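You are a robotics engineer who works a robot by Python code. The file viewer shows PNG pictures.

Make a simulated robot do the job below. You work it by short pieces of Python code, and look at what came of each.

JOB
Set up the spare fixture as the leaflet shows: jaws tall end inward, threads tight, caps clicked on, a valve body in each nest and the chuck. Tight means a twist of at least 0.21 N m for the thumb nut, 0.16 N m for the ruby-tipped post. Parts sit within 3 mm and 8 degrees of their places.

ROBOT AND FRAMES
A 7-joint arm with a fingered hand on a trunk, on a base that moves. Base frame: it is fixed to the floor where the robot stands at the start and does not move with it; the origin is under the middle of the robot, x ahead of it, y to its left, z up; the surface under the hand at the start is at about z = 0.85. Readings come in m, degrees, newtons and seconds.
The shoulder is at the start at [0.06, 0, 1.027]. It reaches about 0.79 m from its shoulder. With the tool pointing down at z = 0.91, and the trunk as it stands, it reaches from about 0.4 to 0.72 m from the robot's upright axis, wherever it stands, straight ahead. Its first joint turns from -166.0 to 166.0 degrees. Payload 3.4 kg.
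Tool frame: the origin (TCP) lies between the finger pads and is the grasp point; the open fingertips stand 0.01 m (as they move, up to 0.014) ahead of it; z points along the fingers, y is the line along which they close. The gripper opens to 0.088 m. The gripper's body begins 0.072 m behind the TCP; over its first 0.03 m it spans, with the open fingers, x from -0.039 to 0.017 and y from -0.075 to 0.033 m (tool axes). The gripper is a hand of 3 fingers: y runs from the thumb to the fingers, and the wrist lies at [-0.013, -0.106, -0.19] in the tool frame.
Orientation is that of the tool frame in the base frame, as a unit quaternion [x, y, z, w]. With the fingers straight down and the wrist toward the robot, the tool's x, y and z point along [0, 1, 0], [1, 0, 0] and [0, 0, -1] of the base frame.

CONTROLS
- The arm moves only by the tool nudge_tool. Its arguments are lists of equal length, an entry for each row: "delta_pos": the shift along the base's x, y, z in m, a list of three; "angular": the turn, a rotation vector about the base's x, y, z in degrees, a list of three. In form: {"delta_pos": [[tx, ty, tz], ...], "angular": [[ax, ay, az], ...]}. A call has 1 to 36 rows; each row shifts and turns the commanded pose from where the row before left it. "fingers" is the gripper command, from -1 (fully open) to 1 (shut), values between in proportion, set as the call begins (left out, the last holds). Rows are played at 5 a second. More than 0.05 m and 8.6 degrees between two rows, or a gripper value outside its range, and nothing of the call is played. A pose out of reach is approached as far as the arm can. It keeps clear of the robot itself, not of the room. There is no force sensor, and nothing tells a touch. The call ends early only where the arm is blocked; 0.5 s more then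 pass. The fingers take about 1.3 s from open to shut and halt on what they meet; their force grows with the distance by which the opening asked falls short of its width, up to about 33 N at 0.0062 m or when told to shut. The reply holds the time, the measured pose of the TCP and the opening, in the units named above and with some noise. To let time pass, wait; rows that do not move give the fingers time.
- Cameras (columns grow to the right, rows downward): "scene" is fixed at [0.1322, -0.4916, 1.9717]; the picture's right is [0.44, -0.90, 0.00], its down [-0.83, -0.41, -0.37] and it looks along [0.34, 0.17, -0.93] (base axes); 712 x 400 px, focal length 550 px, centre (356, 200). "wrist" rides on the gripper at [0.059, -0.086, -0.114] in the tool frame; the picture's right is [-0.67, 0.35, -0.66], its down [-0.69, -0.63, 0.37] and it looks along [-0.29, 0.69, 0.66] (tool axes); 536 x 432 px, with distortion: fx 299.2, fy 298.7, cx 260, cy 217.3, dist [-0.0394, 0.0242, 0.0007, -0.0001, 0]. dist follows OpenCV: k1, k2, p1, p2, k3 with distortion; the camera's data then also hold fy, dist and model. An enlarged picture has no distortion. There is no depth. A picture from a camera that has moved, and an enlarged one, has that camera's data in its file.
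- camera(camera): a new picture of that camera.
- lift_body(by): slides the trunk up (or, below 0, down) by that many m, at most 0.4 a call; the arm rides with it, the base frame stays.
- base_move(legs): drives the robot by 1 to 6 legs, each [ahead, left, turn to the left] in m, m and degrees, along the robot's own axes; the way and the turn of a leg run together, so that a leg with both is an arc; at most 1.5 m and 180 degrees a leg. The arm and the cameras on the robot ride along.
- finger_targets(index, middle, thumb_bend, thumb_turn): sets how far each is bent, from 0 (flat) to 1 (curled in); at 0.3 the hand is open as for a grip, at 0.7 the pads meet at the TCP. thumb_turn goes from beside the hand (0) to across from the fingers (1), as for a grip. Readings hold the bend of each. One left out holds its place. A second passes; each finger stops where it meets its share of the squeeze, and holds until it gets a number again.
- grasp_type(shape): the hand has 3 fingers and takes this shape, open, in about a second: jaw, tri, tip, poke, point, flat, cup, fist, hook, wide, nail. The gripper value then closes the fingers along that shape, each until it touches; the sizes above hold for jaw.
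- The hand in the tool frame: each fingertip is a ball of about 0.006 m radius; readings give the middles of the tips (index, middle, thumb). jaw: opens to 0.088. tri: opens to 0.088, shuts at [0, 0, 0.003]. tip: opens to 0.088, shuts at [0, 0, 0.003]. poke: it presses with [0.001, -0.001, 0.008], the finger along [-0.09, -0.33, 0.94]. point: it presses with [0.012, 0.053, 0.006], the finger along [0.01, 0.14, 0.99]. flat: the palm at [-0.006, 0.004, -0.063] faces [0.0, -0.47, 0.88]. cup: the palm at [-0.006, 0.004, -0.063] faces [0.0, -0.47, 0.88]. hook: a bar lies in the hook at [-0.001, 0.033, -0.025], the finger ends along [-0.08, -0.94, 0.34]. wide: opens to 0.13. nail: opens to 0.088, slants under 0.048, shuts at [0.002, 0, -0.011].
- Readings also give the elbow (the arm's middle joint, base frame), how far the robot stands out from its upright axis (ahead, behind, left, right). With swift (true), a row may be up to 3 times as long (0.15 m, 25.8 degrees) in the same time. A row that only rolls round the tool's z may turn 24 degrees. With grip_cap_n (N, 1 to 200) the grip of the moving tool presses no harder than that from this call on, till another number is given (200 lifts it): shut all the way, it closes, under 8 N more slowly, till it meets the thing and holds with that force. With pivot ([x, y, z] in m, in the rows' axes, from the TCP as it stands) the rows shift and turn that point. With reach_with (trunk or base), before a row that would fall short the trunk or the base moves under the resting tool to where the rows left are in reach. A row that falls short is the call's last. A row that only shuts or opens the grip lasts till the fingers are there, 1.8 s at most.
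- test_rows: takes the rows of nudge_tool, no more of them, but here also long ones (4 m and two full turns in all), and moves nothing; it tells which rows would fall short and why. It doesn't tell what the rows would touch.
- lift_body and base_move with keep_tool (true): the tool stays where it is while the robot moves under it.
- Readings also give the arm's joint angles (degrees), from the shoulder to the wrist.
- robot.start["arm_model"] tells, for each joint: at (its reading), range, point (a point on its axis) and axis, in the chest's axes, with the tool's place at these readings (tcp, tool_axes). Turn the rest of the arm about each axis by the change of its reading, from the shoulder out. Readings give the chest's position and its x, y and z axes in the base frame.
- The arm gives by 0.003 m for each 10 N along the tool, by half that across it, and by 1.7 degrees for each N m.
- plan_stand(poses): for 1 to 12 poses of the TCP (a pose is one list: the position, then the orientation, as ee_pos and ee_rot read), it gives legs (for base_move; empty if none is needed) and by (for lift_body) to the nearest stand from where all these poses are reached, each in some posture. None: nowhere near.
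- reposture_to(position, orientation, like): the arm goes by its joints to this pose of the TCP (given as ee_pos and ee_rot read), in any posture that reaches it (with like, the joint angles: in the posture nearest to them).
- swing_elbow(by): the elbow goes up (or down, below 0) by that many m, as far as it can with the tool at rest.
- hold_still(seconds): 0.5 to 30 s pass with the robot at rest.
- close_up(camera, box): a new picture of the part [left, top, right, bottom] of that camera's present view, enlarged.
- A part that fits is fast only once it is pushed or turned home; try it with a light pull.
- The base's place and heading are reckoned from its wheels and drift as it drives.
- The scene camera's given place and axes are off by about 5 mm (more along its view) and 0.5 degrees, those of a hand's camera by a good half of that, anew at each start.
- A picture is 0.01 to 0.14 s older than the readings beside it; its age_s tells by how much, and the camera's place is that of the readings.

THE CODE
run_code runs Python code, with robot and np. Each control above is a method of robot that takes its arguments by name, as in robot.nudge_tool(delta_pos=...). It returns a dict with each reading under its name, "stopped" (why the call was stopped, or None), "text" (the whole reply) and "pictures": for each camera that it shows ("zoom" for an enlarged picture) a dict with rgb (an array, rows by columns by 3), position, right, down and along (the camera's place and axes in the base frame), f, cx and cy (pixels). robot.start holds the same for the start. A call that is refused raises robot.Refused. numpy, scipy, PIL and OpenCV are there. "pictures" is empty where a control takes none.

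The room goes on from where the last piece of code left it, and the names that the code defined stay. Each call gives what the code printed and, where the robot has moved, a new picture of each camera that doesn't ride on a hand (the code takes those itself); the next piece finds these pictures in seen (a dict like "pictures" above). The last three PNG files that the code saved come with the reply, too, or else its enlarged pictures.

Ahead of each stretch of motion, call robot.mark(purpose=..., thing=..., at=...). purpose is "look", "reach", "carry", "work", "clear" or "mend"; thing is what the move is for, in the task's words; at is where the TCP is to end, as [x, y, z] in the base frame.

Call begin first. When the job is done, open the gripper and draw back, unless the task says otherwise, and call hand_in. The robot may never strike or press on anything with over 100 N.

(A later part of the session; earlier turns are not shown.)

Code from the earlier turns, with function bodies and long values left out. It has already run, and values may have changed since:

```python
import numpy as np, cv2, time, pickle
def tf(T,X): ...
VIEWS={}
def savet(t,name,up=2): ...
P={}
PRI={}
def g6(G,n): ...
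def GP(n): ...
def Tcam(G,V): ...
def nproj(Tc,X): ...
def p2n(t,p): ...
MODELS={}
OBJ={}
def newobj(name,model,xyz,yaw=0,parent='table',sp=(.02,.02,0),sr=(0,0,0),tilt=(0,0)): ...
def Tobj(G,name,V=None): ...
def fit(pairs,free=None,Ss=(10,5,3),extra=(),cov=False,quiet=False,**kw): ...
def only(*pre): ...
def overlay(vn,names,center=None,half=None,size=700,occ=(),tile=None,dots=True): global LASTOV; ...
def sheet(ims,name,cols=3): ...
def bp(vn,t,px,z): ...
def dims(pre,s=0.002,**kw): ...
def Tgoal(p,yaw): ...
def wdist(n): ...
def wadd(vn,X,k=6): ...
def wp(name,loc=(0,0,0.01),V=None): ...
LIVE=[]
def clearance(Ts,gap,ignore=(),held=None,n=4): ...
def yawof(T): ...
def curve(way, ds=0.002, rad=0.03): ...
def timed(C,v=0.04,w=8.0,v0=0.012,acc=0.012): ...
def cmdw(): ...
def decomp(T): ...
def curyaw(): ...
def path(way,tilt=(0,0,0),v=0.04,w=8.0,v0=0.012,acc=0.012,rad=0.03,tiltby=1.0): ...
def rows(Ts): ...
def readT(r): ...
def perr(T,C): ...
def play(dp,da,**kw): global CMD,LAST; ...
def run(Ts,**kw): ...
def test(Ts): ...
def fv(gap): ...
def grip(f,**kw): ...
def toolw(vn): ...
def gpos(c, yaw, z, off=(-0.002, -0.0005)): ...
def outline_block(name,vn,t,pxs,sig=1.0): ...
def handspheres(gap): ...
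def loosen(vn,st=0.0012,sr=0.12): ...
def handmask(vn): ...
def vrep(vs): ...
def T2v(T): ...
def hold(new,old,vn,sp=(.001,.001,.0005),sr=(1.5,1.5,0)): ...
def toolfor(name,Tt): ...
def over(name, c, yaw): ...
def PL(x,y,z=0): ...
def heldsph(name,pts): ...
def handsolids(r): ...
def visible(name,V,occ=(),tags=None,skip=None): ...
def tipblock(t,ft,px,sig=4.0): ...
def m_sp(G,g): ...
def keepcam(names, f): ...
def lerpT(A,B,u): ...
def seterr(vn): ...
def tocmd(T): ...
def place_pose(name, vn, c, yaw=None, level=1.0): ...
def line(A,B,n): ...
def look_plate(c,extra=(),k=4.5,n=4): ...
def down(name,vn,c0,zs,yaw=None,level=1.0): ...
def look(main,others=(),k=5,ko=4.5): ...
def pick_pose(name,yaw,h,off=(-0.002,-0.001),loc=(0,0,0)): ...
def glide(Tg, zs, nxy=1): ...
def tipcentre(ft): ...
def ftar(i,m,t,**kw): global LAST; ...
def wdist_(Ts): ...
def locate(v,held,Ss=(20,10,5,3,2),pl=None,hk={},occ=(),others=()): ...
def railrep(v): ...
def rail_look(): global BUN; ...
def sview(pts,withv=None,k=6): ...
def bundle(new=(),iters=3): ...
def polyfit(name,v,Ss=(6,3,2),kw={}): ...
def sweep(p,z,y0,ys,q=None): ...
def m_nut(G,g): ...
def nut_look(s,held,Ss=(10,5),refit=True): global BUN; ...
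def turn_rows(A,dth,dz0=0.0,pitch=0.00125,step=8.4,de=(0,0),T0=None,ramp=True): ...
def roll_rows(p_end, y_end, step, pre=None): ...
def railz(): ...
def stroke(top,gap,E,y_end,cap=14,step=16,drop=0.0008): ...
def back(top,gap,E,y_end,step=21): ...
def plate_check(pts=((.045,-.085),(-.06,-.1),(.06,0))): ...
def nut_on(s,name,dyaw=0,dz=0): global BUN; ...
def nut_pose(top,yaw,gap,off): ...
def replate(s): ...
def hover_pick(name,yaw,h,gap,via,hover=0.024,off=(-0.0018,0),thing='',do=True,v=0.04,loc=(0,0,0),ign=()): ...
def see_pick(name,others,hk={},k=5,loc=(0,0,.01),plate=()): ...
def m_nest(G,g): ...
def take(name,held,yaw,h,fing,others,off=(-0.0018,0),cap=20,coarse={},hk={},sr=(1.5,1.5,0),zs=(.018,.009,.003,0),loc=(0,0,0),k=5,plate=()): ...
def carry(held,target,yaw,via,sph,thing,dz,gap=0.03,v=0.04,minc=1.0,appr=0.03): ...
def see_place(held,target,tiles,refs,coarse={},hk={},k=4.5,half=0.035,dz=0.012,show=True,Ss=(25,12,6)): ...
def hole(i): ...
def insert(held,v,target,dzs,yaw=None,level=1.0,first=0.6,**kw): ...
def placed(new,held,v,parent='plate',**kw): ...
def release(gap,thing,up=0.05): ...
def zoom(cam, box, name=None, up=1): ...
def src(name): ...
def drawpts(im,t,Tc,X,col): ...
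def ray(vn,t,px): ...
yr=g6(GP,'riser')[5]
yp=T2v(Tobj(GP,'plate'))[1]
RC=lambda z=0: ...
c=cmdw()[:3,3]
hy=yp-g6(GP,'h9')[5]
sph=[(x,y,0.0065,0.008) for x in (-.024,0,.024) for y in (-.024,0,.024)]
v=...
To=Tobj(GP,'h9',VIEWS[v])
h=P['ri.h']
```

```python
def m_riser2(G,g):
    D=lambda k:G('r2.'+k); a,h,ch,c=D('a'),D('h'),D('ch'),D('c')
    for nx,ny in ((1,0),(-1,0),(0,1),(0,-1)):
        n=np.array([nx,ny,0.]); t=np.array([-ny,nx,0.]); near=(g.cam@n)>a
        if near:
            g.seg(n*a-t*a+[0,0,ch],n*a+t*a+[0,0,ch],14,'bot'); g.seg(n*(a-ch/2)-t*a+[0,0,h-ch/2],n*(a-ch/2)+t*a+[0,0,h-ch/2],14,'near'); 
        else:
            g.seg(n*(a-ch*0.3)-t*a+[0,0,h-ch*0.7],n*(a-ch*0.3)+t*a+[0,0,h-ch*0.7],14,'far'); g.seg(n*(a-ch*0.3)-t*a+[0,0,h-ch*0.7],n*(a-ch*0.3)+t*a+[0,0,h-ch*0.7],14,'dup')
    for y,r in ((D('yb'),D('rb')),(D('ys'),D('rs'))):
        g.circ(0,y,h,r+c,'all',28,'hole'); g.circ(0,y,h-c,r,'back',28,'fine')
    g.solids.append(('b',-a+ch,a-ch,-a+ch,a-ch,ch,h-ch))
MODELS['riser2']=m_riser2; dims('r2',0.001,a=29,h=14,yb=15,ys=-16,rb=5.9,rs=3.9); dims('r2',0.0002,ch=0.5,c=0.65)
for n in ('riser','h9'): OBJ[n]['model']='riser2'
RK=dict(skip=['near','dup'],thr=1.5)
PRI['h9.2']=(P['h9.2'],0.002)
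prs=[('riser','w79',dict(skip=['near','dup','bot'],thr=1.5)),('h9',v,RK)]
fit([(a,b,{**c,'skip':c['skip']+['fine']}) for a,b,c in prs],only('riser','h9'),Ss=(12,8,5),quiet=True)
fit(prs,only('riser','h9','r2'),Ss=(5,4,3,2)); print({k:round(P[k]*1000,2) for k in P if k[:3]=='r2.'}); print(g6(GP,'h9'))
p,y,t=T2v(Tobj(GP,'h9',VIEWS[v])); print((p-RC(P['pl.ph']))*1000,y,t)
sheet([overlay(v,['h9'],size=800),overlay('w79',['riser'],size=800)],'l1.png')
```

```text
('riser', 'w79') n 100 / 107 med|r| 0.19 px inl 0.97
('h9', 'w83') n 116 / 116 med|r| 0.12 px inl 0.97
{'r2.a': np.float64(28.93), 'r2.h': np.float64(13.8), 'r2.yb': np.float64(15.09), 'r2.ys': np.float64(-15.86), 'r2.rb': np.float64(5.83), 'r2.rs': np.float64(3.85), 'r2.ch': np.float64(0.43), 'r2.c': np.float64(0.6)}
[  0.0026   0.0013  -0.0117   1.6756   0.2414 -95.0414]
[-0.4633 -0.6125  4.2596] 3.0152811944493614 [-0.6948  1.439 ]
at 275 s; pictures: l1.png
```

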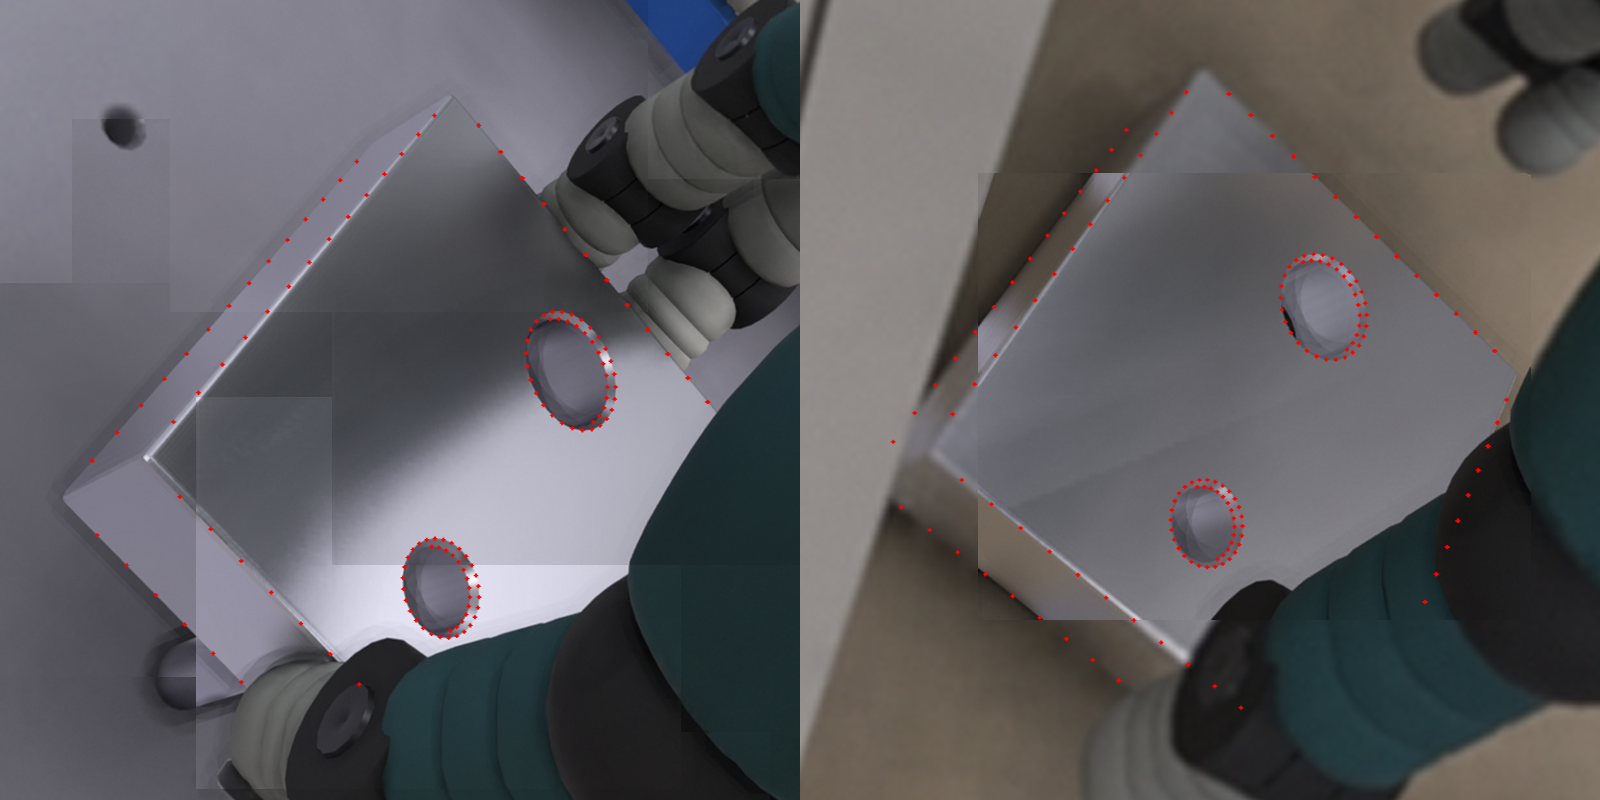

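```python
RC=lambda z=0: PL(0.00005,-0.0252,z)
insert('h9',v,RC(P['pl.ph']),[.003,.001,-.001,-.0035,-.006],yaw=yp,first=0.8)
v=see_place('h9',RC(P['pl.ph']-0.006),[PL(0,.08,.04),PL(.078,-.055,.01),PL(.045,.03),PL(-.048,-.04),PL(-.03,-0.05,.028),PL(-.02,0,.03)],['railP'],k=4.5,half=0.055,coarse=dict(skip=['near','dup','fine']),hk=RK,Ss=(12,6))
```

```text
t 276.2 rows 5 pos [0.5051, -0.3827, 0.9021] yaw 98.7 err [ 0.   -1.99  2.68 -0.28  0.02  0.61] open 0.0505 q [44.0, 14.0, 37.7, 114.7, 30.3, 66.7, -120.9] stop None
[[0.0055, 0.0358, 0.0035], [-0.0097, 0.0342, 0.0041], [0.0048, -0.0294, 0.0027]]
[('plate', 'w84', 179, 0.44), ('railP', 'w84', 38, 0.41)]
w84 V [-0.06 -1.5   0.99  0.06 -0.06 -0.08] true-cmd [ 0.94 -3.24  1.81 -0.3  -0.08  0.64] cam-cmd [ 0.64 -1.77  2.8  -0.25 -0.01  0.56] read-cmd [ 0.   -1.99  2.68 -0.28  0.02  0.61]
('h9', 'w84') n 116 / 116 med|r| 0.11 px inl 0.99
h9 [  2.576    1.2774 -11.7146   1.7213   0.2804 -95.0753]
held - target [ 0.0522 -0.1609  0.0051] yaw 3.47 tilt [-0.1258  0.1486]
at 276 s; pictures: scene, l2.png
```

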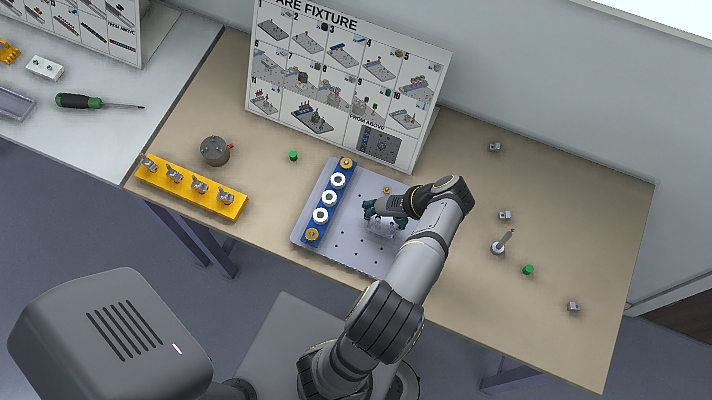

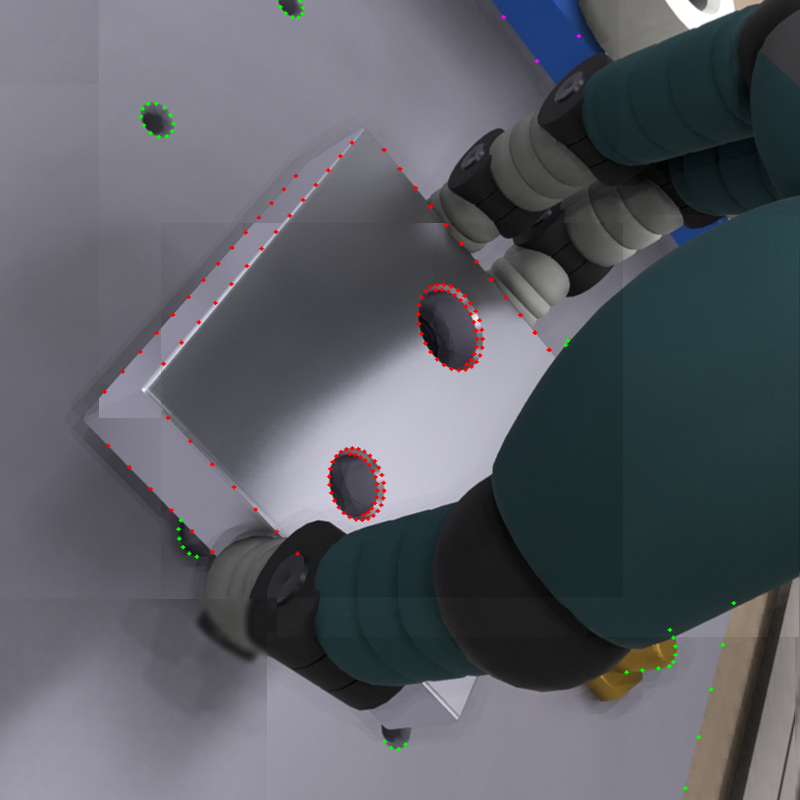

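```python
insert('h9',v,RC(0),[.019,.0145,.010,.0055,.002,.0003,-.0004],yaw=yp+0.1,first=0.5)
v=see_place('h9',RC(0),[PL(0,.08,.04),PL(.078,-.055,.01),PL(.045,.03),PL(-.048,-.04),PL(-.03,-0.05,.005),PL(-.02,0,.01)],['railP'],k=4.5,half=0.055,coarse=dict(skip=['near','dup','fine','hole']),hk=dict(skip=['near','dup','fine'],thr=1.5),Ss=(12,6))
```

```text
t 278.0 rows 7 pos [0.5065, -0.3836, 0.8805] yaw 98.1 err [ 1.48 -3.03  3.57 -0.4   0.17  0.38] open 0.0505 q [43.3, 16.8, 37.1, 116.2, 29.7, 62.7, -122.0] stop None
[[0.0055, 0.0358, 0.0035], [-0.0097, 0.0342, 0.0041], [0.0048, -0.0294, 0.0027]]
[('plate', 'w85', 202, 0.44), ('railP', 'w85', 43, 0.36)]
w85 V [ 0.39 -1.12 -0.03 -0.02 -0.08 -0.05] true-cmd [ 0.95 -3.49  2.59 -0.46  0.09  0.5 ] cam-cmd [ 1.19 -2.32  2.57 -0.49  0.17  0.45] read-cmd [ 1.48 -3.03  3.57 -0.4   0.17  0.38]
('h9', 'w85') n 71 / 85 med|r| 0.21 px inl 0.92
h9 [  3.1868   0.8509 -12.1098   1.2273  -0.2571 -94.9964]
held - target [ 0.3286  0.3898 -0.008 ] yaw 3.08 tilt [ 0.4417 -0.2464]
at 278 s; pictures: scene, l2.png
```

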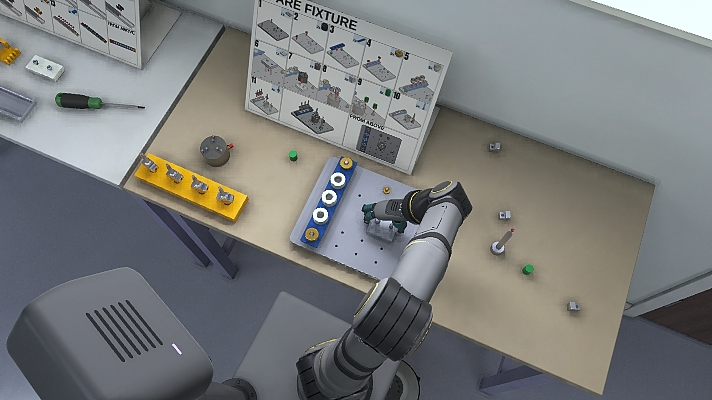

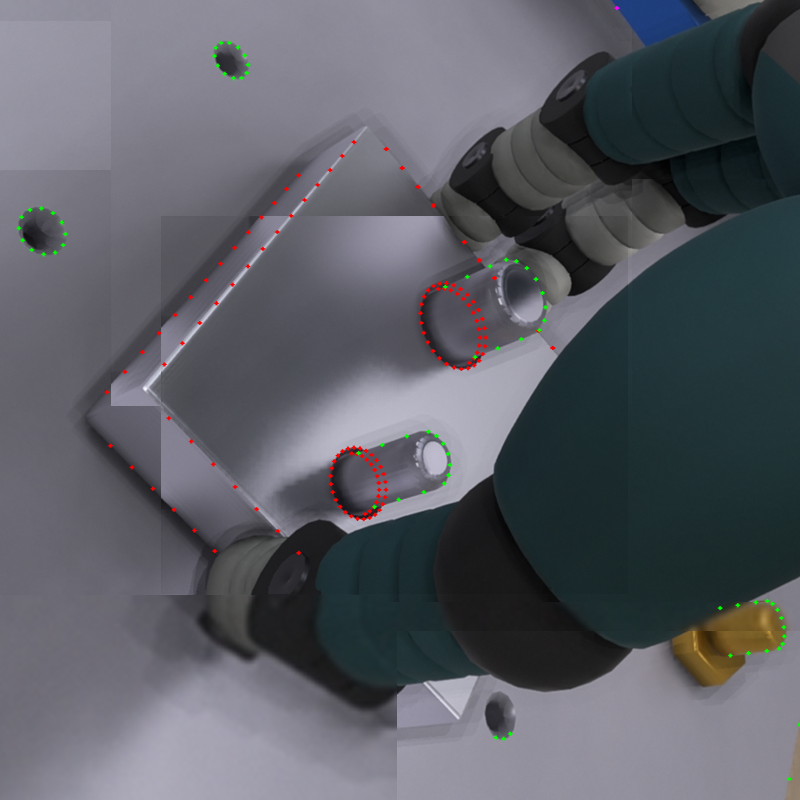

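```python
newobj('riserP','riser2',[0.00005,-0.0252,P['pl.h']],0,'plate',sp=(.0005,.0005,.0003),sr=(0,0,1)); LIVE.append('riserP')
release(0.076,'riser plate')
sv=sview([[.40,.11,.89],[.40,-.01,.89],wp('chuck',(0,0,.03))],k=6); sv_valves=sv
for i in range(3): savet(VIEWS[sv]['tiles'][i],'l%d.png'%(i+1),1.7)
```

```text
t 279.5 rows 1 pos [0.5063, -0.3834, 0.8802] yaw 98.1 err [ 1.28 -2.83  3.27 -0.51  0.17  0.38] open 0.0768 q [43.3, 16.7, 37.1, 116.3, 29.7, 62.6, -122.0] stop None
tips [[0.0046, 0.0435, 0.0026], [-0.009, 0.0434, 0.0041], [0.0004, -0.0453, 0.0029]] bend [0.36, 0.35, 0.35, 0.98]
at 280 s; pictures: scene, l1.png, l2.png, l3.png
```

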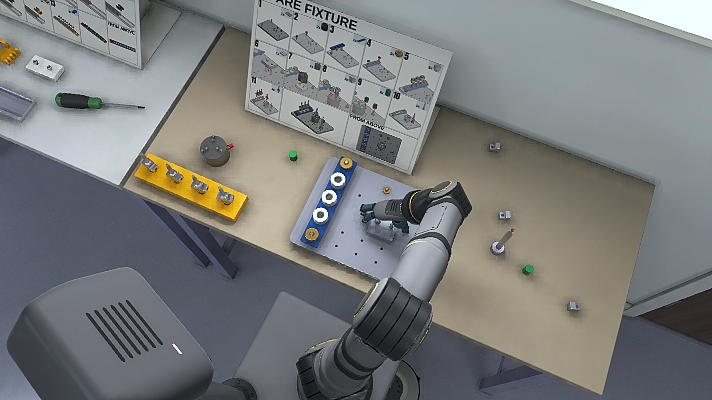

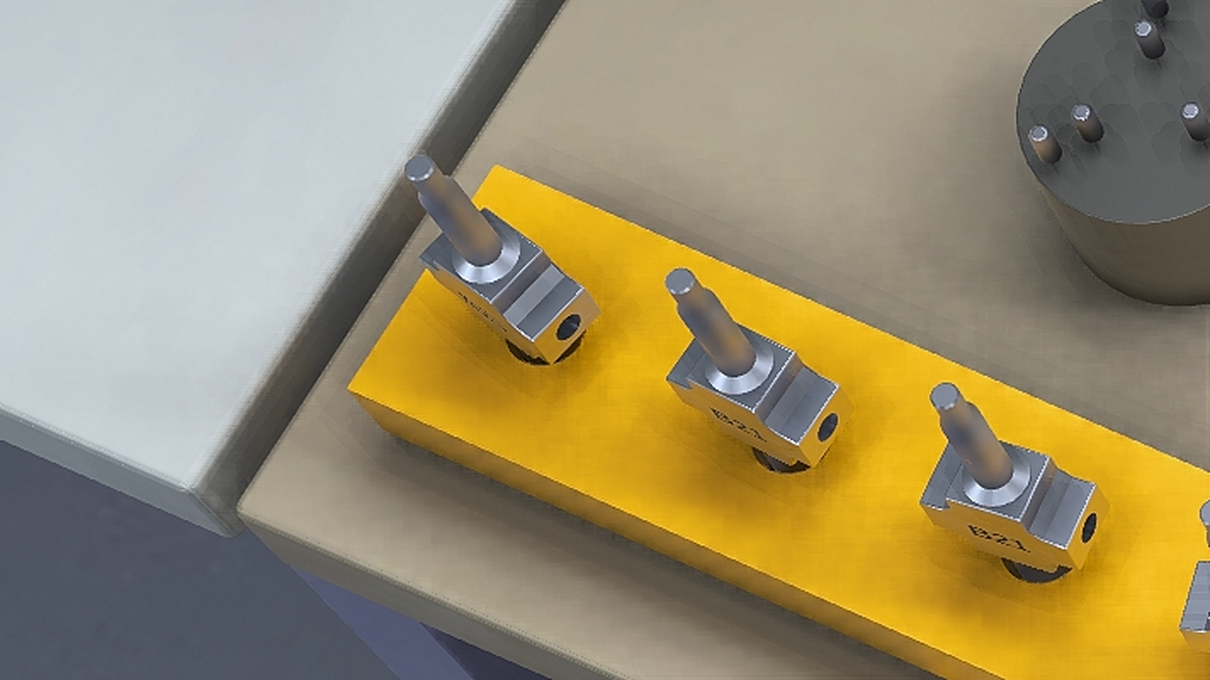

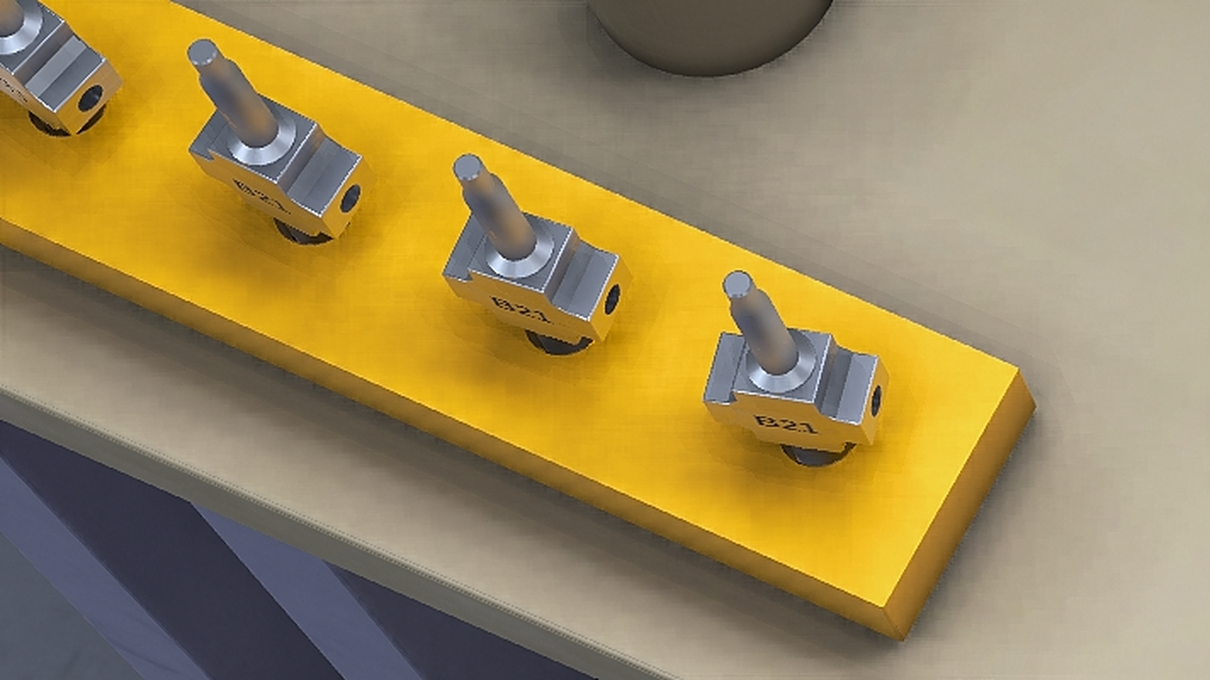

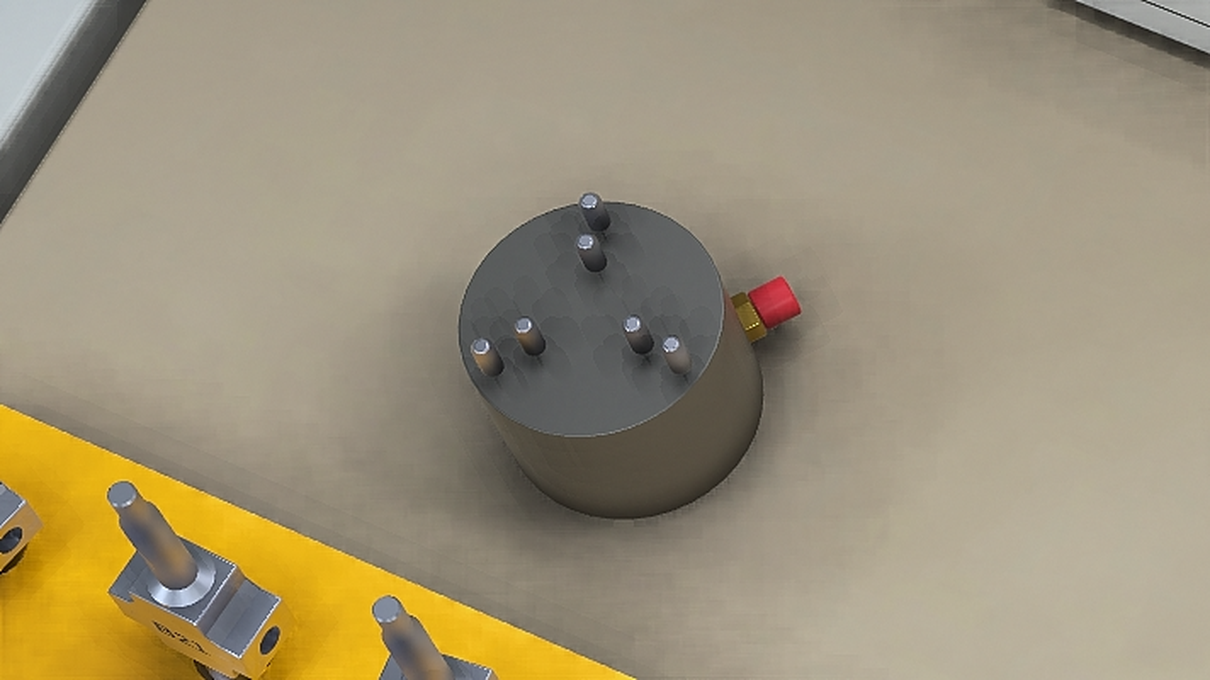

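```python
t1=VIEWS[sv]['tiles'][1]; t0=VIEWS[sv]['tiles'][0]; tz=P['tz']
def height(vn,t,px,xy):
    o,d=ray(vn,t,np.array(px,float)); s=((np.array(xy[:2])-o[:2])@d[:2])/(d[:2]@d[:2]); X=o+s*d; return X[2]-tz,np.linalg.norm(X[:2]-xy[:2])
b=bp(sv,t1,np.array([903,641])/1.7,tz); print(b,height(sv,t1,np.array([885,607])/1.7,b))
b=bp(sv,t1,np.array([1036,406])/1.7,tz); print(b,height(sv,t1,np.array([1018,368])/1.7,b))
th=0.018
for t,px in ((t1,(885,607)),(t1,(1018,368)),(t0,(497,166)),(t0,(347,389))): print(bp(sv,t,np.array(px)/1.7,tz+th))
for px in ((780,447),(855,440),(817,466)): print('hole',bp(sv,t1,np.array(px)/1.7,tz+th))
for n in ('w0','w24'):
    V=VIEWS[n]; print(n,Tcam(GP,V)[:3,3],[(round(t['f']),np.round(wdist(p2n(t,np.array(t['img'].shape[1::-1])/2)))) for t in V['tiles']], [np.round(wdist(nproj(Tcam(GP,V),np.array([.41,y,.9])))) for y in (.14,.08,.017,-.045)])
sheet([overlay('w24',['chuck'],center=np.array([.41,y,.905]),half=0.06,size=700,dots=False) for y in (.017,-.045)],'l1.png')
sheet([overlay('w0',['chuck'],center=np.array([.41,y,.905]),half=0.06,size=700,dots=False) for y in (.017,-.045)],'l2.png')
```

```text
[ 0.3787 -0.0863  0.8496] (np.float64(0.020713422185369534), np.float64(0.0003293494193886292))
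[ 0.4381 -0.0842  0.8496] (np.float64(0.021665464495621345), np.float64(6.492917193166526e-05))
[ 0.3796 -0.0855  0.8676]
[ 0.4391 -0.0828  0.8676]
[0.4301 0.1672 0.8676]
[0.3703 0.1655 0.8676]
hole [ 0.4008 -0.0467  0.8676]
hole [ 0.4093 -0.0602  0.8676]
hole [ 0.4006 -0.056   0.8676]
w0 [ 0.3484 -0.0207  1.2246] [(1733, array([ 65., 210.])), (1764, array([190., 285.])), (1740, array([ 70., 335.])), (1757, array([ 45., 295.])), (1753, array([305., 385.])), (1761, array([310., 345.])), (1743, array([375., 345.])), (1746, array([395., 396.])), (1755, array([250., 396.])), (1749, array([345., 396.])), (1744, array([410., 396.]))] [array([-169.,  178.]), array([-74., 234.]), array([  3., 284.]), array([ 66., 327.])]
w24 [ 0.5621 -0.3563  1.0457] [(294, array([268., 216.])), (1480, array([241., 280.])), (1186, array([223., 287.])), (1185, array([180., 227.])), (1173, array([138., 165.])), (1168, array([ 67., 309.])), (1189, array([242., 278.])), (1172, array([148., 368.])), (1745, array([264.,  36.])), (1743, array([305.,  40.])), (1767, array([312., 123.])), (1784, array([228., 160.]))] [array([325.,  55.]), array([309.,  53.]), array([287.,  50.]), array([260.,  46.])]
at 280 s; pictures: l1.png, l2.png
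```

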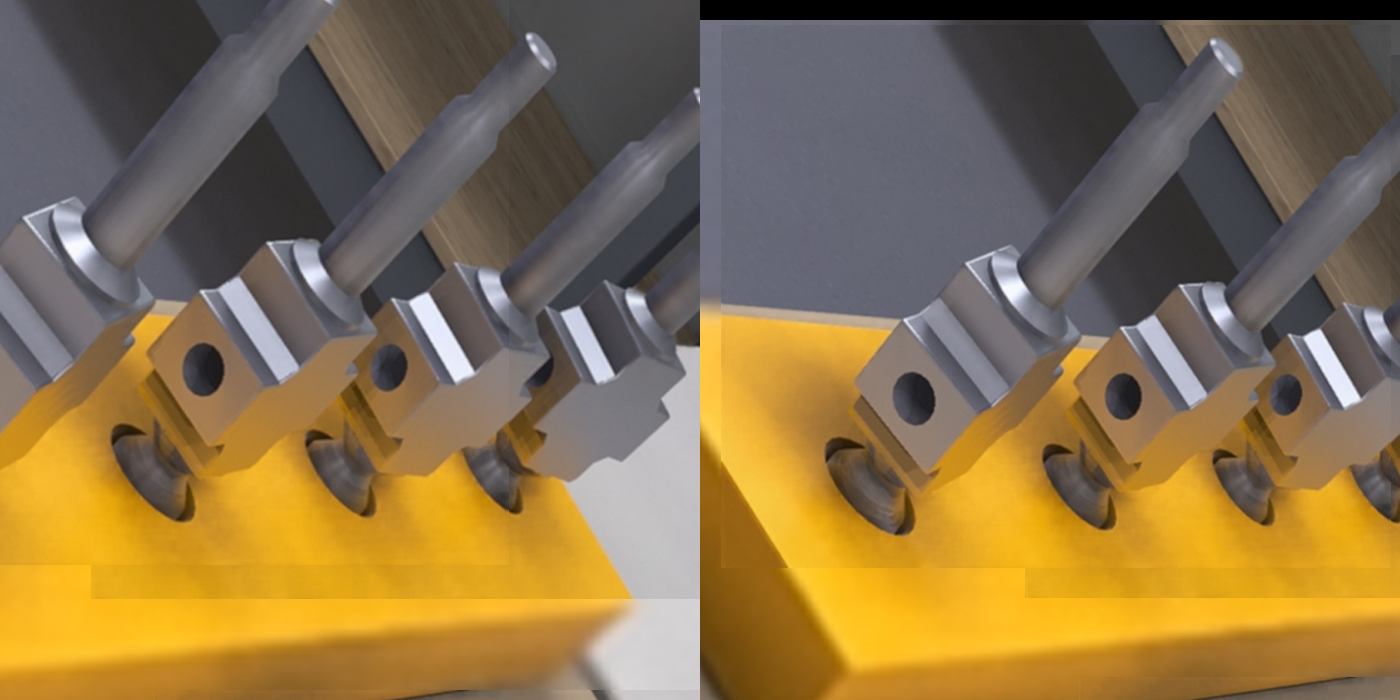

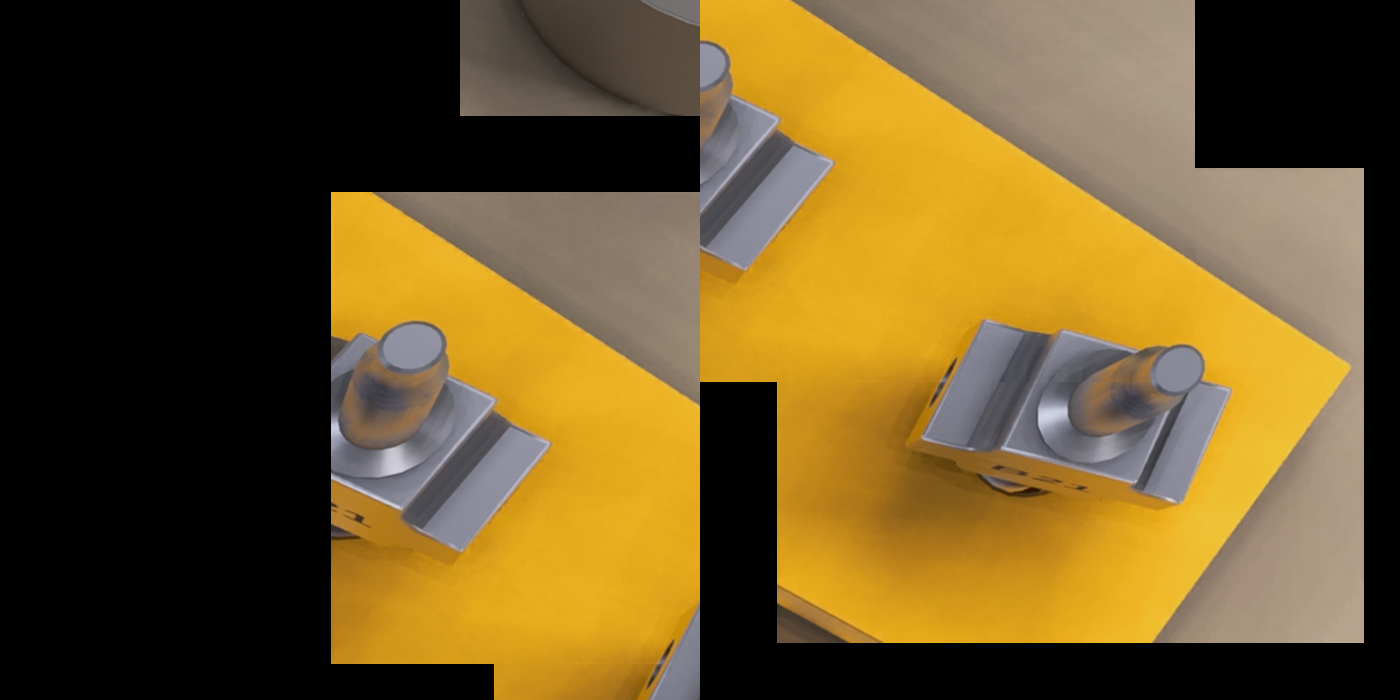

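```python
overlay('w24',['chuck'],center=np.array([.41,-.045,.905]),half=0.06,size=700,dots=False); ta=dict(LASTOV)
overlay('w0',['chuck'],center=np.array([.41,-.045,.905]),half=0.06,size=700,dots=False); tb=dict(LASTOV)
def tri(obs):
    A=np.zeros((3,3)); b=np.zeros(3); R=[ray(vn,t,np.array(px,float)) for vn,t,px in obs]
    for o,d in R: M=np.eye(3)-np.outer(d,d); A+=M; b+=M@o
    X=np.linalg.solve(A,b); return X,max(np.linalg.norm(np.cross(X-o,d)) for o,d in R)
pts={'top':((527,58),(477,368)),'b--':((268,258),(439,485)),'b++':((381,335),(362,331)),'b-+':((309,247),(303,449)),'w--':((199,319),(482,502)),'w+-':((286,411),(530,388))}
for k,(a,b) in pts.items():
    X,e=tri([('w24',ta,a),('w0',tb,b)]); print(k,np.round((X-[0,0,tz])*1000,1),round(e*1000,2)); pts[k]=X
ax=pts['top']
for k,px in dict(hole=(170,487),neck=(193,455),collar=(340,283),shoulder=(465,135),cone=(320,300)).items(): print(k,np.round(np.array(height('w24',ta,px,ax))*1000,1))
print('wing bottom',height('w24',ta,(155,372),pts['w--']),height('w24',ta,(235,474),pts['w+-']))
for px in ((737,284),(467,167),(202,52)): print(bp(sv,t1,np.array(px)/1.7,ax[2]))
print(bp(sv,t0,np.array((419,168))/1.7,ax[2]))
sheet([overlay('w24',['chuck'],center=np.r_[ax[:2],.887],half=0.028,size=900,dots=False)],'l1.png'); tc=dict(LASTOV)
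```

```text
top [407.  -54.2 100.8] 0.04
b-- [402.  -65.1  61. ] 0.18
b++ [411.7 -44.1  60.2] 0.01
b-+ [397.1 -48.7  59.7] 0.05
w-- [404.3 -72.8  51.4] 0.25
w+- [419.3 -67.5  52.7] 0.35
hole [23.2  0.1]
neck [29.5  0.5]
collar [63.3  0.1]
shoulder [88.9  0.1]
cone [59.6  0.7]
wing bottom (np.float64(0.04142585598986814), np.float64(0.0004902235765110674)) (np.float64(0.040820309305420466), np.float64(0.0006197553959405743))
[ 0.4068 -0.054   0.9504]
[0.4046 0.008  0.9504]
[0.4024 0.0699 0.9504]
[0.4002 0.1319 0.9504]
at 280 s; pictures: l1.png
```

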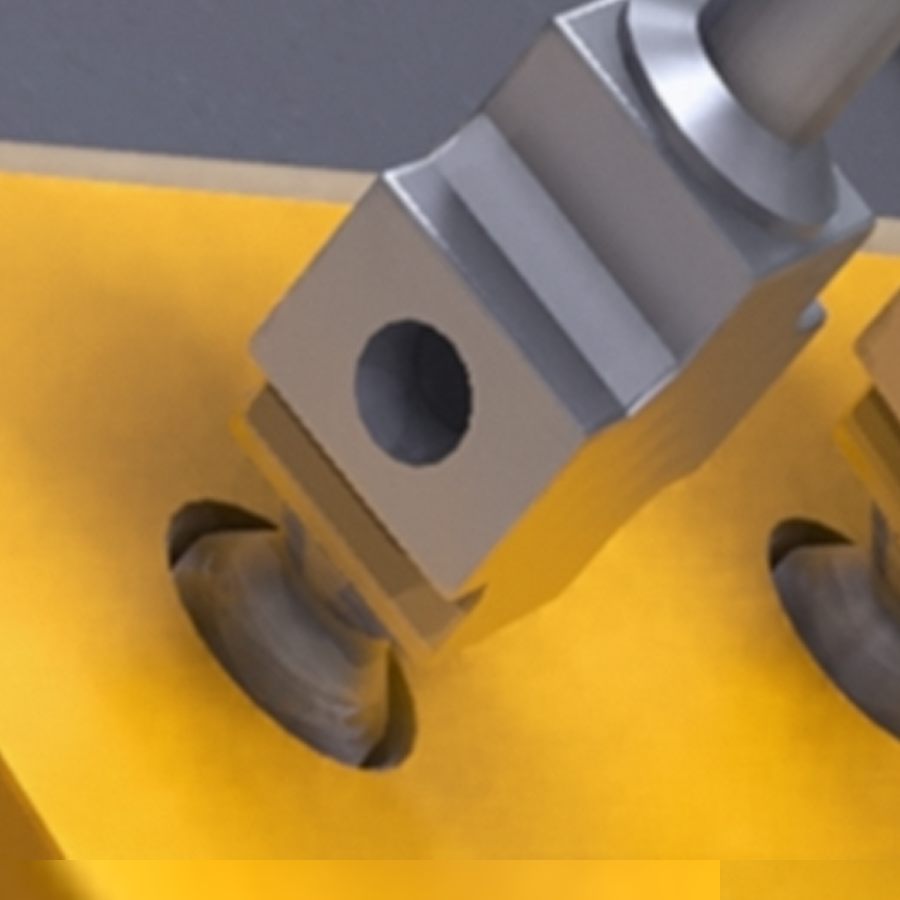

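```python
def m_valve(G,g):   # z=0: table level while it stands in the tray; B21 face toward local -x
    D=lambda k:G('va.'+k); t,b,w,zt,w1,w0,zb=D('t'),D('b'),D('w'),D('zt'),D('w1'),D('w0'),D('zb')
    g.cyl(0,0,D('r2'),D('zs')+.002,D('H'),ch=0.0005,n=24,ns=4,tag='tip',bottom=False)
    g.cyl(0,0,D('r1'),zt+.005,D('zs')-.001,top=False,bottom=False,ns=8,tag='stem')
    g.circ(0,0,D('zc'),D('rc'),'front',24,'collar')
    for s in (1,-1):
        g.seg((s*t,-b,zt),(s*t,b,zt),6,'top',.12); g.seg((-t,s*b,zt),(t,s*b,zt),6,'top',.12)
        g.seg((-t,s*w,w1),(t,s*w,w1),8,'wing',.12); g.seg((-t,s*w,w0),(t,s*w,w0),8,'wingb',.12)
        g.seg((s*t,-b,zb),(s*t,b,zb),6,'bot',.12)
        for q in (1,-1):
            g.seg((q*t,s*w,w0),(q*t,s*w,w1),5,'wingv',.15); g.seg((q*t,s*b,zt-.006),(q*t,s*b,zt),3,'topv',.2)
    g.solids+=[('b',-t,t,-b,b,zb,zt),('b',-t,t,-w,w,w0+.0005,w1-.001),('c',0,0,.0045,.02,zb)]
def m_tray(G,g):
    D=lambda k:G('tr.'+k); g.box(-D('a'),D('a'),-D('b'),D('b'),0,D('h'),n=14,bottom=False)
MODELS['valve']=m_valve; MODELS['tray']=m_tray
dims('va',0.001,t=8,b=8.6,w=16.8,zt=60.2,w1=52,w0=41,zb=32.5,r1=4.75,r2=3.7,zs=88.5,H=100.8,zc=61.8,rc=7.6); dims('tr',0.002,a=30,b=125.5,h=22)
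for i,(x,y,ya) in enumerate([(.4069,-.0541,19),(.4046,.008,4),(.4024,.0699,-7),(.4002,.1319,-17)]): newobj('val%d'%(i+1),'valve',[x,y,0],ya,sp=(.002,.002,0),sr=(0,0,8)); LIVE.append('val%d'%(i+1))
newobj('tray','tray',[.4035,.039,0],2.1,sp=(.004,.004,0),sr=(0,0,2)); LIVE.append('tray')
VA=['val1','val2','val3','val4']
prs=[(n,sv,dict(occ=VA)) for n in VA]+[(n,'w24',dict(occ=VA)) for n in VA[:3]]+[('val1','w0',{}),('val2','w0',{})]
fit(prs,only(*VA),Ss=(14,8,5),quiet=True); fit(prs,only('va',*VA),Ss=(5,3,2)); fit([('tray',sv,dict(occ=VA))],only('tray','tr'),Ss=(14,8,4,2))
print({k:round(P[k]*1000,2) for k in P if k[:3] in('va.','tr.')}); print([g6(GP,n)[[0,1,5]] for n in VA+['tray']])
sheet([overlay(sv,[n],size=400,occ=VA) for n in VA]+[overlay('w24',[n],size=400,occ=VA) for n in VA[:3]]+[overlay('w0',['val1'],size=400)],'l1.png',4)
c=cmdw()[:3,3]
hover_pick('chuck',82,0.030,0.080,[(c+[0,0,0.075],97),(np.array([0.505,-0.22,0.985]),92),(np.array([0.505,-0.06,0.975]),85)],hover=0.034,thing='chuck',do=False)
T=Tgoal(gpos(wp('chuck'),82,P['tz']+0.030),82); print(clearance([T],0.080,('chuck',),n=6), wdist_([T]))
```

```text
('val1', 's86') n 120 / 123 med|r| 0.36 px inl 0.96
('val2', 's86') n 118 / 120 med|r| 0.29 px inl 0.97
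('val3', 's86') n 117 / 119 med|r| 0.20 px inl 0.97
('val4', 's86') n 118 / 119 med|r| 0.14 px inl 0.99
('val1', 'w24') n 109 / 117 med|r| 0.34 px inl 0.92
('val2', 'w24') n 115 / 119 med|r| 0.26 px inl 0.93
('val3', 'w24') n 108 / 112 med|r| 0.27 px inl 0.88
('val1', 'w0') n 118 / 122 med|r| 0.49 px inl 0.81
('val2', 'w0') n 91 / 92 med|r| 0.27 px inl 0.91
('tray', 's86') n 72 / 72 med|r| 0.08 px inl 0.96
{'va.t': np.float64(7.9), 'va.b': np.float64(8.65), 'va.w': np.float64(16.84), 'va.zt': np.float64(60.16), 'va.w1': np.float64(51.68), 'va.w0': np.float64(39.99), 'va.zb': np.float64(32.55), 'va.r1': np.float64(4.21), 'va.r2': np.float64(3.03), 'va.zs': np.float64(88.5), 'va.H': np.float64(100.85), 'va.zc': np.float64(61.29), 'va.rc': np.float64(7.16), 'tr.a': np.float64(29.85), 'tr.b': np.float64(125.06), 'tr.h': np.float64(22.0)}
[array([ 0.4069, -0.0543, 17.1308]), array([0.4047, 0.0077, 8.2781]), array([ 0.4025,  0.0698, -0.9661]), array([ 0.4003,  0.1318, -9.984 ]), array([0.4038, 0.0393, 2.0353])]
[('chuck', (13.9, 15, 24)), ('riserP', (18.3, 0, 24)), ('plate', (19.8, 0, 24)), ('table', (42.9, 0, 24)), ('nestB', (44.4, 3, 0))] 0.362
17 every row is in reach
NOT RUN
[('table', (20.2, 0, 24)), ('val1', (29.8, 0, 43)), ('tray', (49.0, 0, 24)), ('val2', (52.0, 0, 43)), ('val3', (73.0, 0, 8)), ('val4', (83.6, 0, 6))] 0.481
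at 280 s; pictures: scene, l1.png
```

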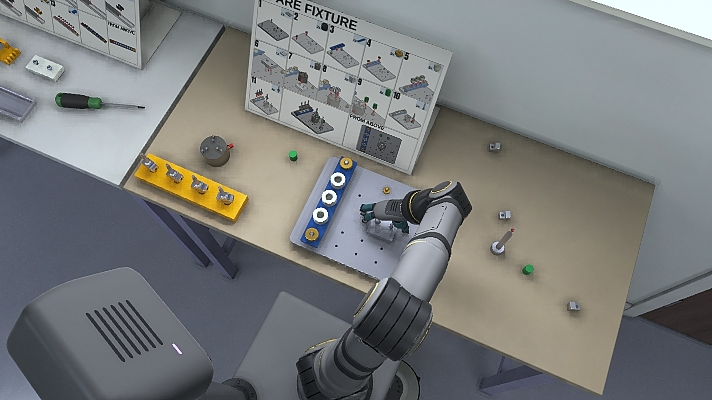

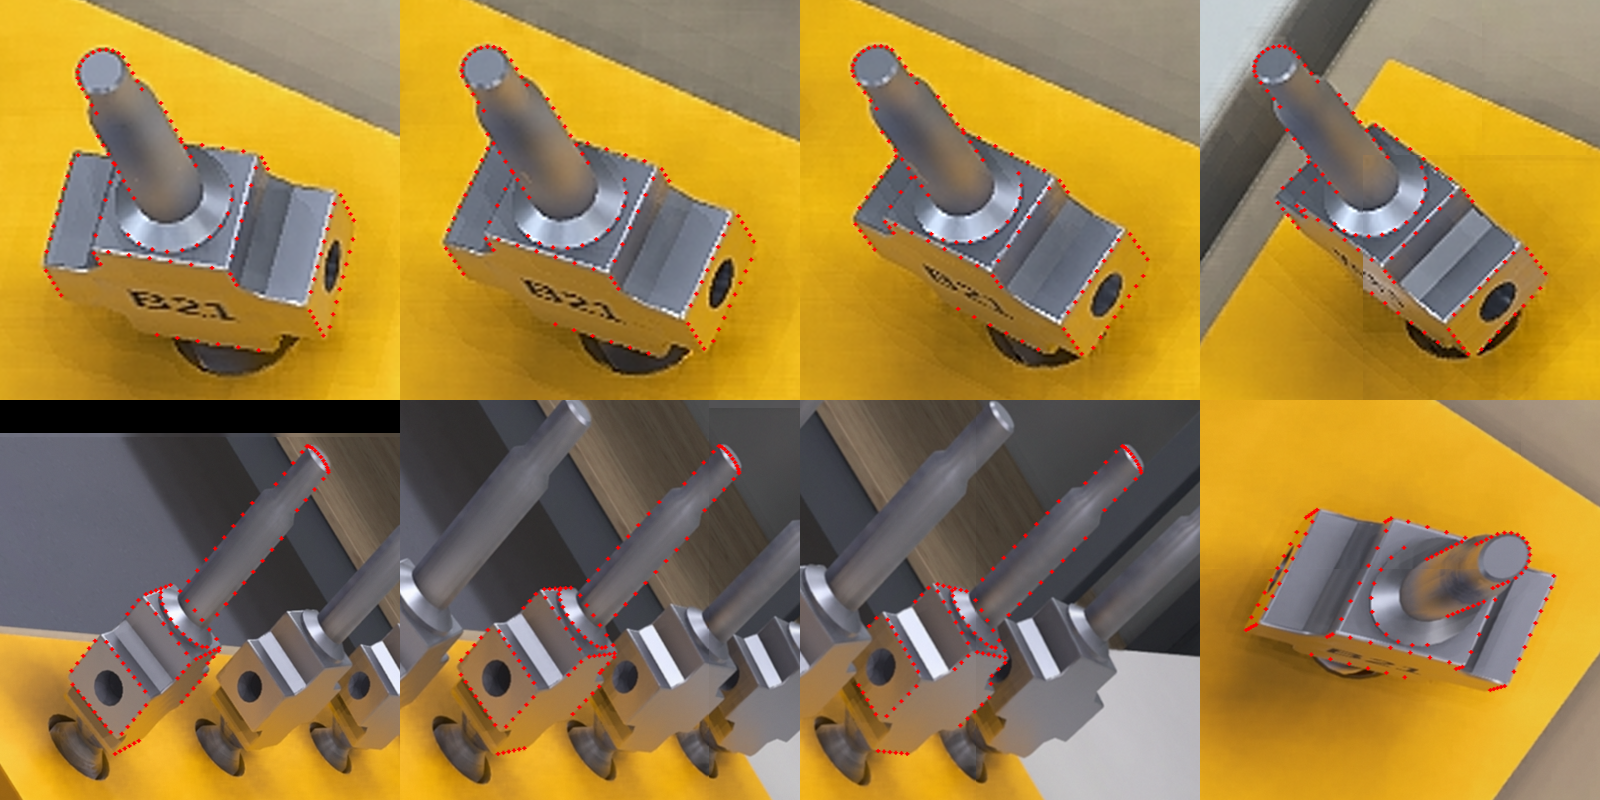

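```python
r=hover_pick('chuck',90,0.032,0.080,[(c+[0,0,0.07],97),(np.array([0.505,-0.22,0.975]),94),(np.array([0.505,-0.06,0.965]),91)],hover=0.032,off=(0,0),thing='chuck')
PRI['chuck.5']=(g6(GP,'chuck')[5],3.0)
v=see_pick('chuck',['val4','val3'],k=3.6,loc=(0,0,.025))
```

```text
[('chuck', (13.0, 15, 24)), ('riserP', (18.0, 0, 24)), ('plate', (19.7, 0, 24)), ('nestB', (37.9, 3, 0)), ('table', (42.5, 0, 24))] 0.362
17 every row is in reach
t 283.9 rows 17 pos [0.496, 0.0332, 0.9147] yaw 90.6 err [ 2.33 -2.57  2.65 -0.37 -0.07  0.38] open 0.0795 q [-24.0, 42.2, 36.4, 73.6, 1.4, 42.0, -44.6] stop None
elbow [0.3494, -0.3322, 1.1735]
[('val4', 'w87', 103, 0.37), ('val3', 'w87', 113, 0.27), ('chuck', 'w87', 157, 0.48)]
w87 V [-0.42 -0.47  0.18  0.04 -0.1  -0.05] true-cmd [ 1.18 -2.5   1.5  -0.37 -0.03  0.4 ] cam-cmd [ 0.77 -2.02  1.68 -0.33  0.07  0.35] read-cmd [ 2.33 -2.57  2.65 -0.37 -0.07  0.38]
chuck shift [ 0.0006 -0.1168  0.      0.      0.     -0.0323]
at 284 s; pictures: scene, l1.png, l2.png
```

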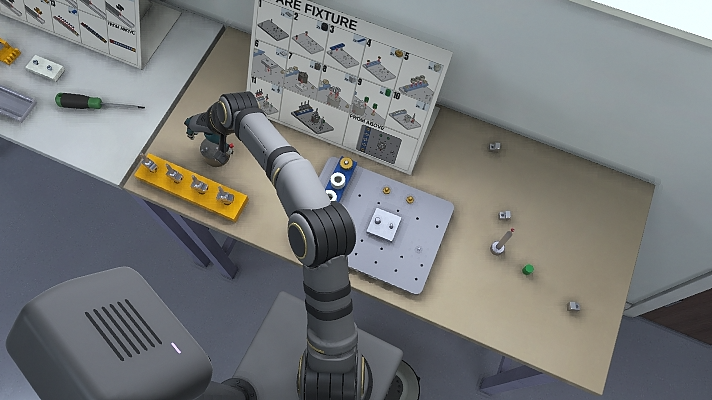

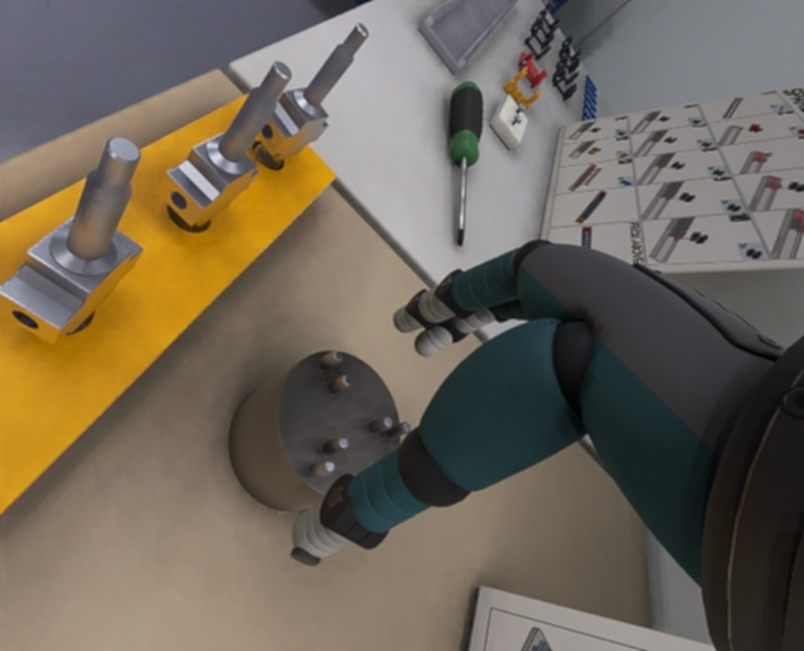

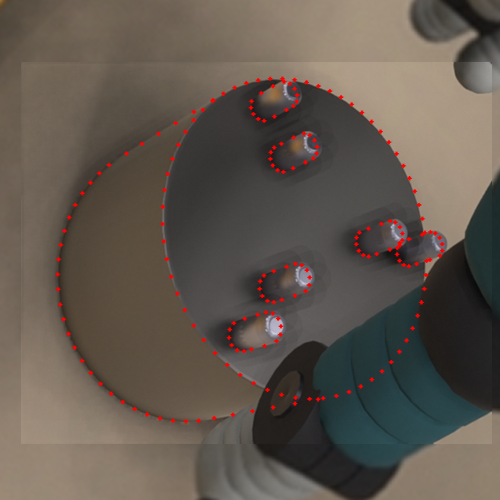

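```python
wadd(v,wp('val2',(0,0,.06)),3); wadd(v,wp('val2',(0,0,.035)),5); wadd(v,wp('chuck',(0,0,.045)),6); wadd(v,wp('chuck',(-.02,.02,.0)),6); vch=v
for k in [k for k in P if k.startswith('ch.')]: PRI[k]=(P[k],0.001)
prs=[('chuck',v,{}),('chuck',sv_valves,{})]+[(n,v,dict(occ=VA)) for n in VA[1:]]+[(n,sv_valves,dict(occ=VA)) for n in VA]+[(n,'w24',dict(occ=VA)) for n in VA[:3]]
fit(prs,only('chuck','ch','V'+v,'va',*VA),Ss=(6,4,3,2)); print({k:round(P[k]*1000,2) for k in P if k[:3] in('va.','ch.')}); print(g6(GP,'chuck')); vrep([v]); seterr(v)
sheet([overlay(v,['val2'],size=700,occ=VA),overlay(v,['chuck'],size=700)],'l2.png')
v=take('chuck','h10',90,0.032,(0.487,0.492,0.53),['val4','val3'],off=(0,0),cap=28,sr=(1.5,1.5,3),k=3.3,zs=(.025,.016,.008,.003,0))
```

```text
('chuck', 'w87') n 160 / 195 med|r| 0.49 px inl 0.82
('chuck', 's86') n 199 / 201 med|r| 0.36 px inl 0.94
('val2', 'w87') n 111 / 112 med|r| 0.18 px inl 0.95
('val3', 'w87') n 113 / 114 med|r| 0.21 px inl 0.97
('val4', 'w87') n 100 / 100 med|r| 0.31 px inl 0.92
('val1', 's86') n 121 / 123 med|r| 0.17 px inl 0.95
('val2', 's86') n 118 / 120 med|r| 0.15 px inl 0.97
('val3', 's86') n 117 / 119 med|r| 0.12 px inl 0.94
('val4', 's86') n 118 / 119 med|r| 0.14 px inl 1.00
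('val1', 'w24') n 109 / 117 med|r| 0.19 px inl 0.94
('val2', 'w24') n 113 / 119 med|r| 0.26 px inl 0.95
('val3', 'w24') n 107 / 111 med|r| 0.29 px inl 0.86
{'ch.r': np.float64(28.7), 'ch.h': np.float64(41.61), 'ch.r1': np.float64(13.48), 'ch.r2': np.float64(23.44), 'ch.pr': np.float64(2.45), 'ch.ph': np.float64(9.65), 'va.t': np.float64(7.86), 'va.b': np.float64(8.69), 'va.w': np.float64(16.86), 'va.zt': np.float64(60.13), 'va.w1': np.float64(51.56), 'va.w0': np.float64(39.92), 'va.zb': np.float64(32.46), 'va.r1': np.float64(4.19), 'va.r2': np.float64(2.99), 'va.zs': np.float64(88.5), 'va.H': np.float64(101.07), 'va.zc': np.float64(61.25), 'va.rc': np.float64(7.15)}
[  0.4992   0.0345   0.       0.       0.     147.303 ]
w87 V [-0.41 -0.37  0.28 -0.02 -0.12 -0.07] true-cmd [ 1.17 -2.39  1.4  -0.31 -0.05  0.42] cam-cmd [ 0.77 -2.02  1.68 -0.33  0.07  0.35] read-cmd [ 2.33 -2.57  2.65 -0.37 -0.07  0.38]
descent [ -0.0903  -0.423  -31.4009   0.3147   0.0464  -0.4173]
t 285.3 rows 5 pos [0.4949, 0.033, 0.8829] yaw 90.1 err [ 1.29 -2.36  2.25 -0.34  0.23  0.34] open 0.0795 q [-23.5, 44.7, 36.2, 76.2, 1.4, 37.3, -46.0] stop None
t 287.3 open 0.0498 tips [[0.0049, 0.0325, 0.0032], [-0.0104, 0.0309, 0.0022], [0.006, -0.0315, 0.0013]] bend [0.45, 0.48, 0.55, 0.96] centre [0.52 0.42] 32.38
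[('val4', 'w88', 77, 0.15), ('val3', 'w88', 92, 0.3)]
w88 V [ 0.2  -0.99  0.35 -0.03 -0.02 -0.05] true-cmd [ 2.01 -2.67  0.7  -0.27  0.14  0.36] cam-cmd [ 2.22 -1.67  1.06 -0.3   0.16  0.32] read-cmd [ 2.79 -3.06  0.45 -0.23  0.12  0.34]
('chuckc', 'w88') n 90 / 138 med|r| 0.57 px inl 0.70
moved by grip [-1.7984  0.3113  0.      0.      0.      2.1025]
h10 [  0.5624   2.536  -31.3102  -0.1879   0.0468  59.4594]
at 287 s; pictures: scene, l2.png, l1.png
```

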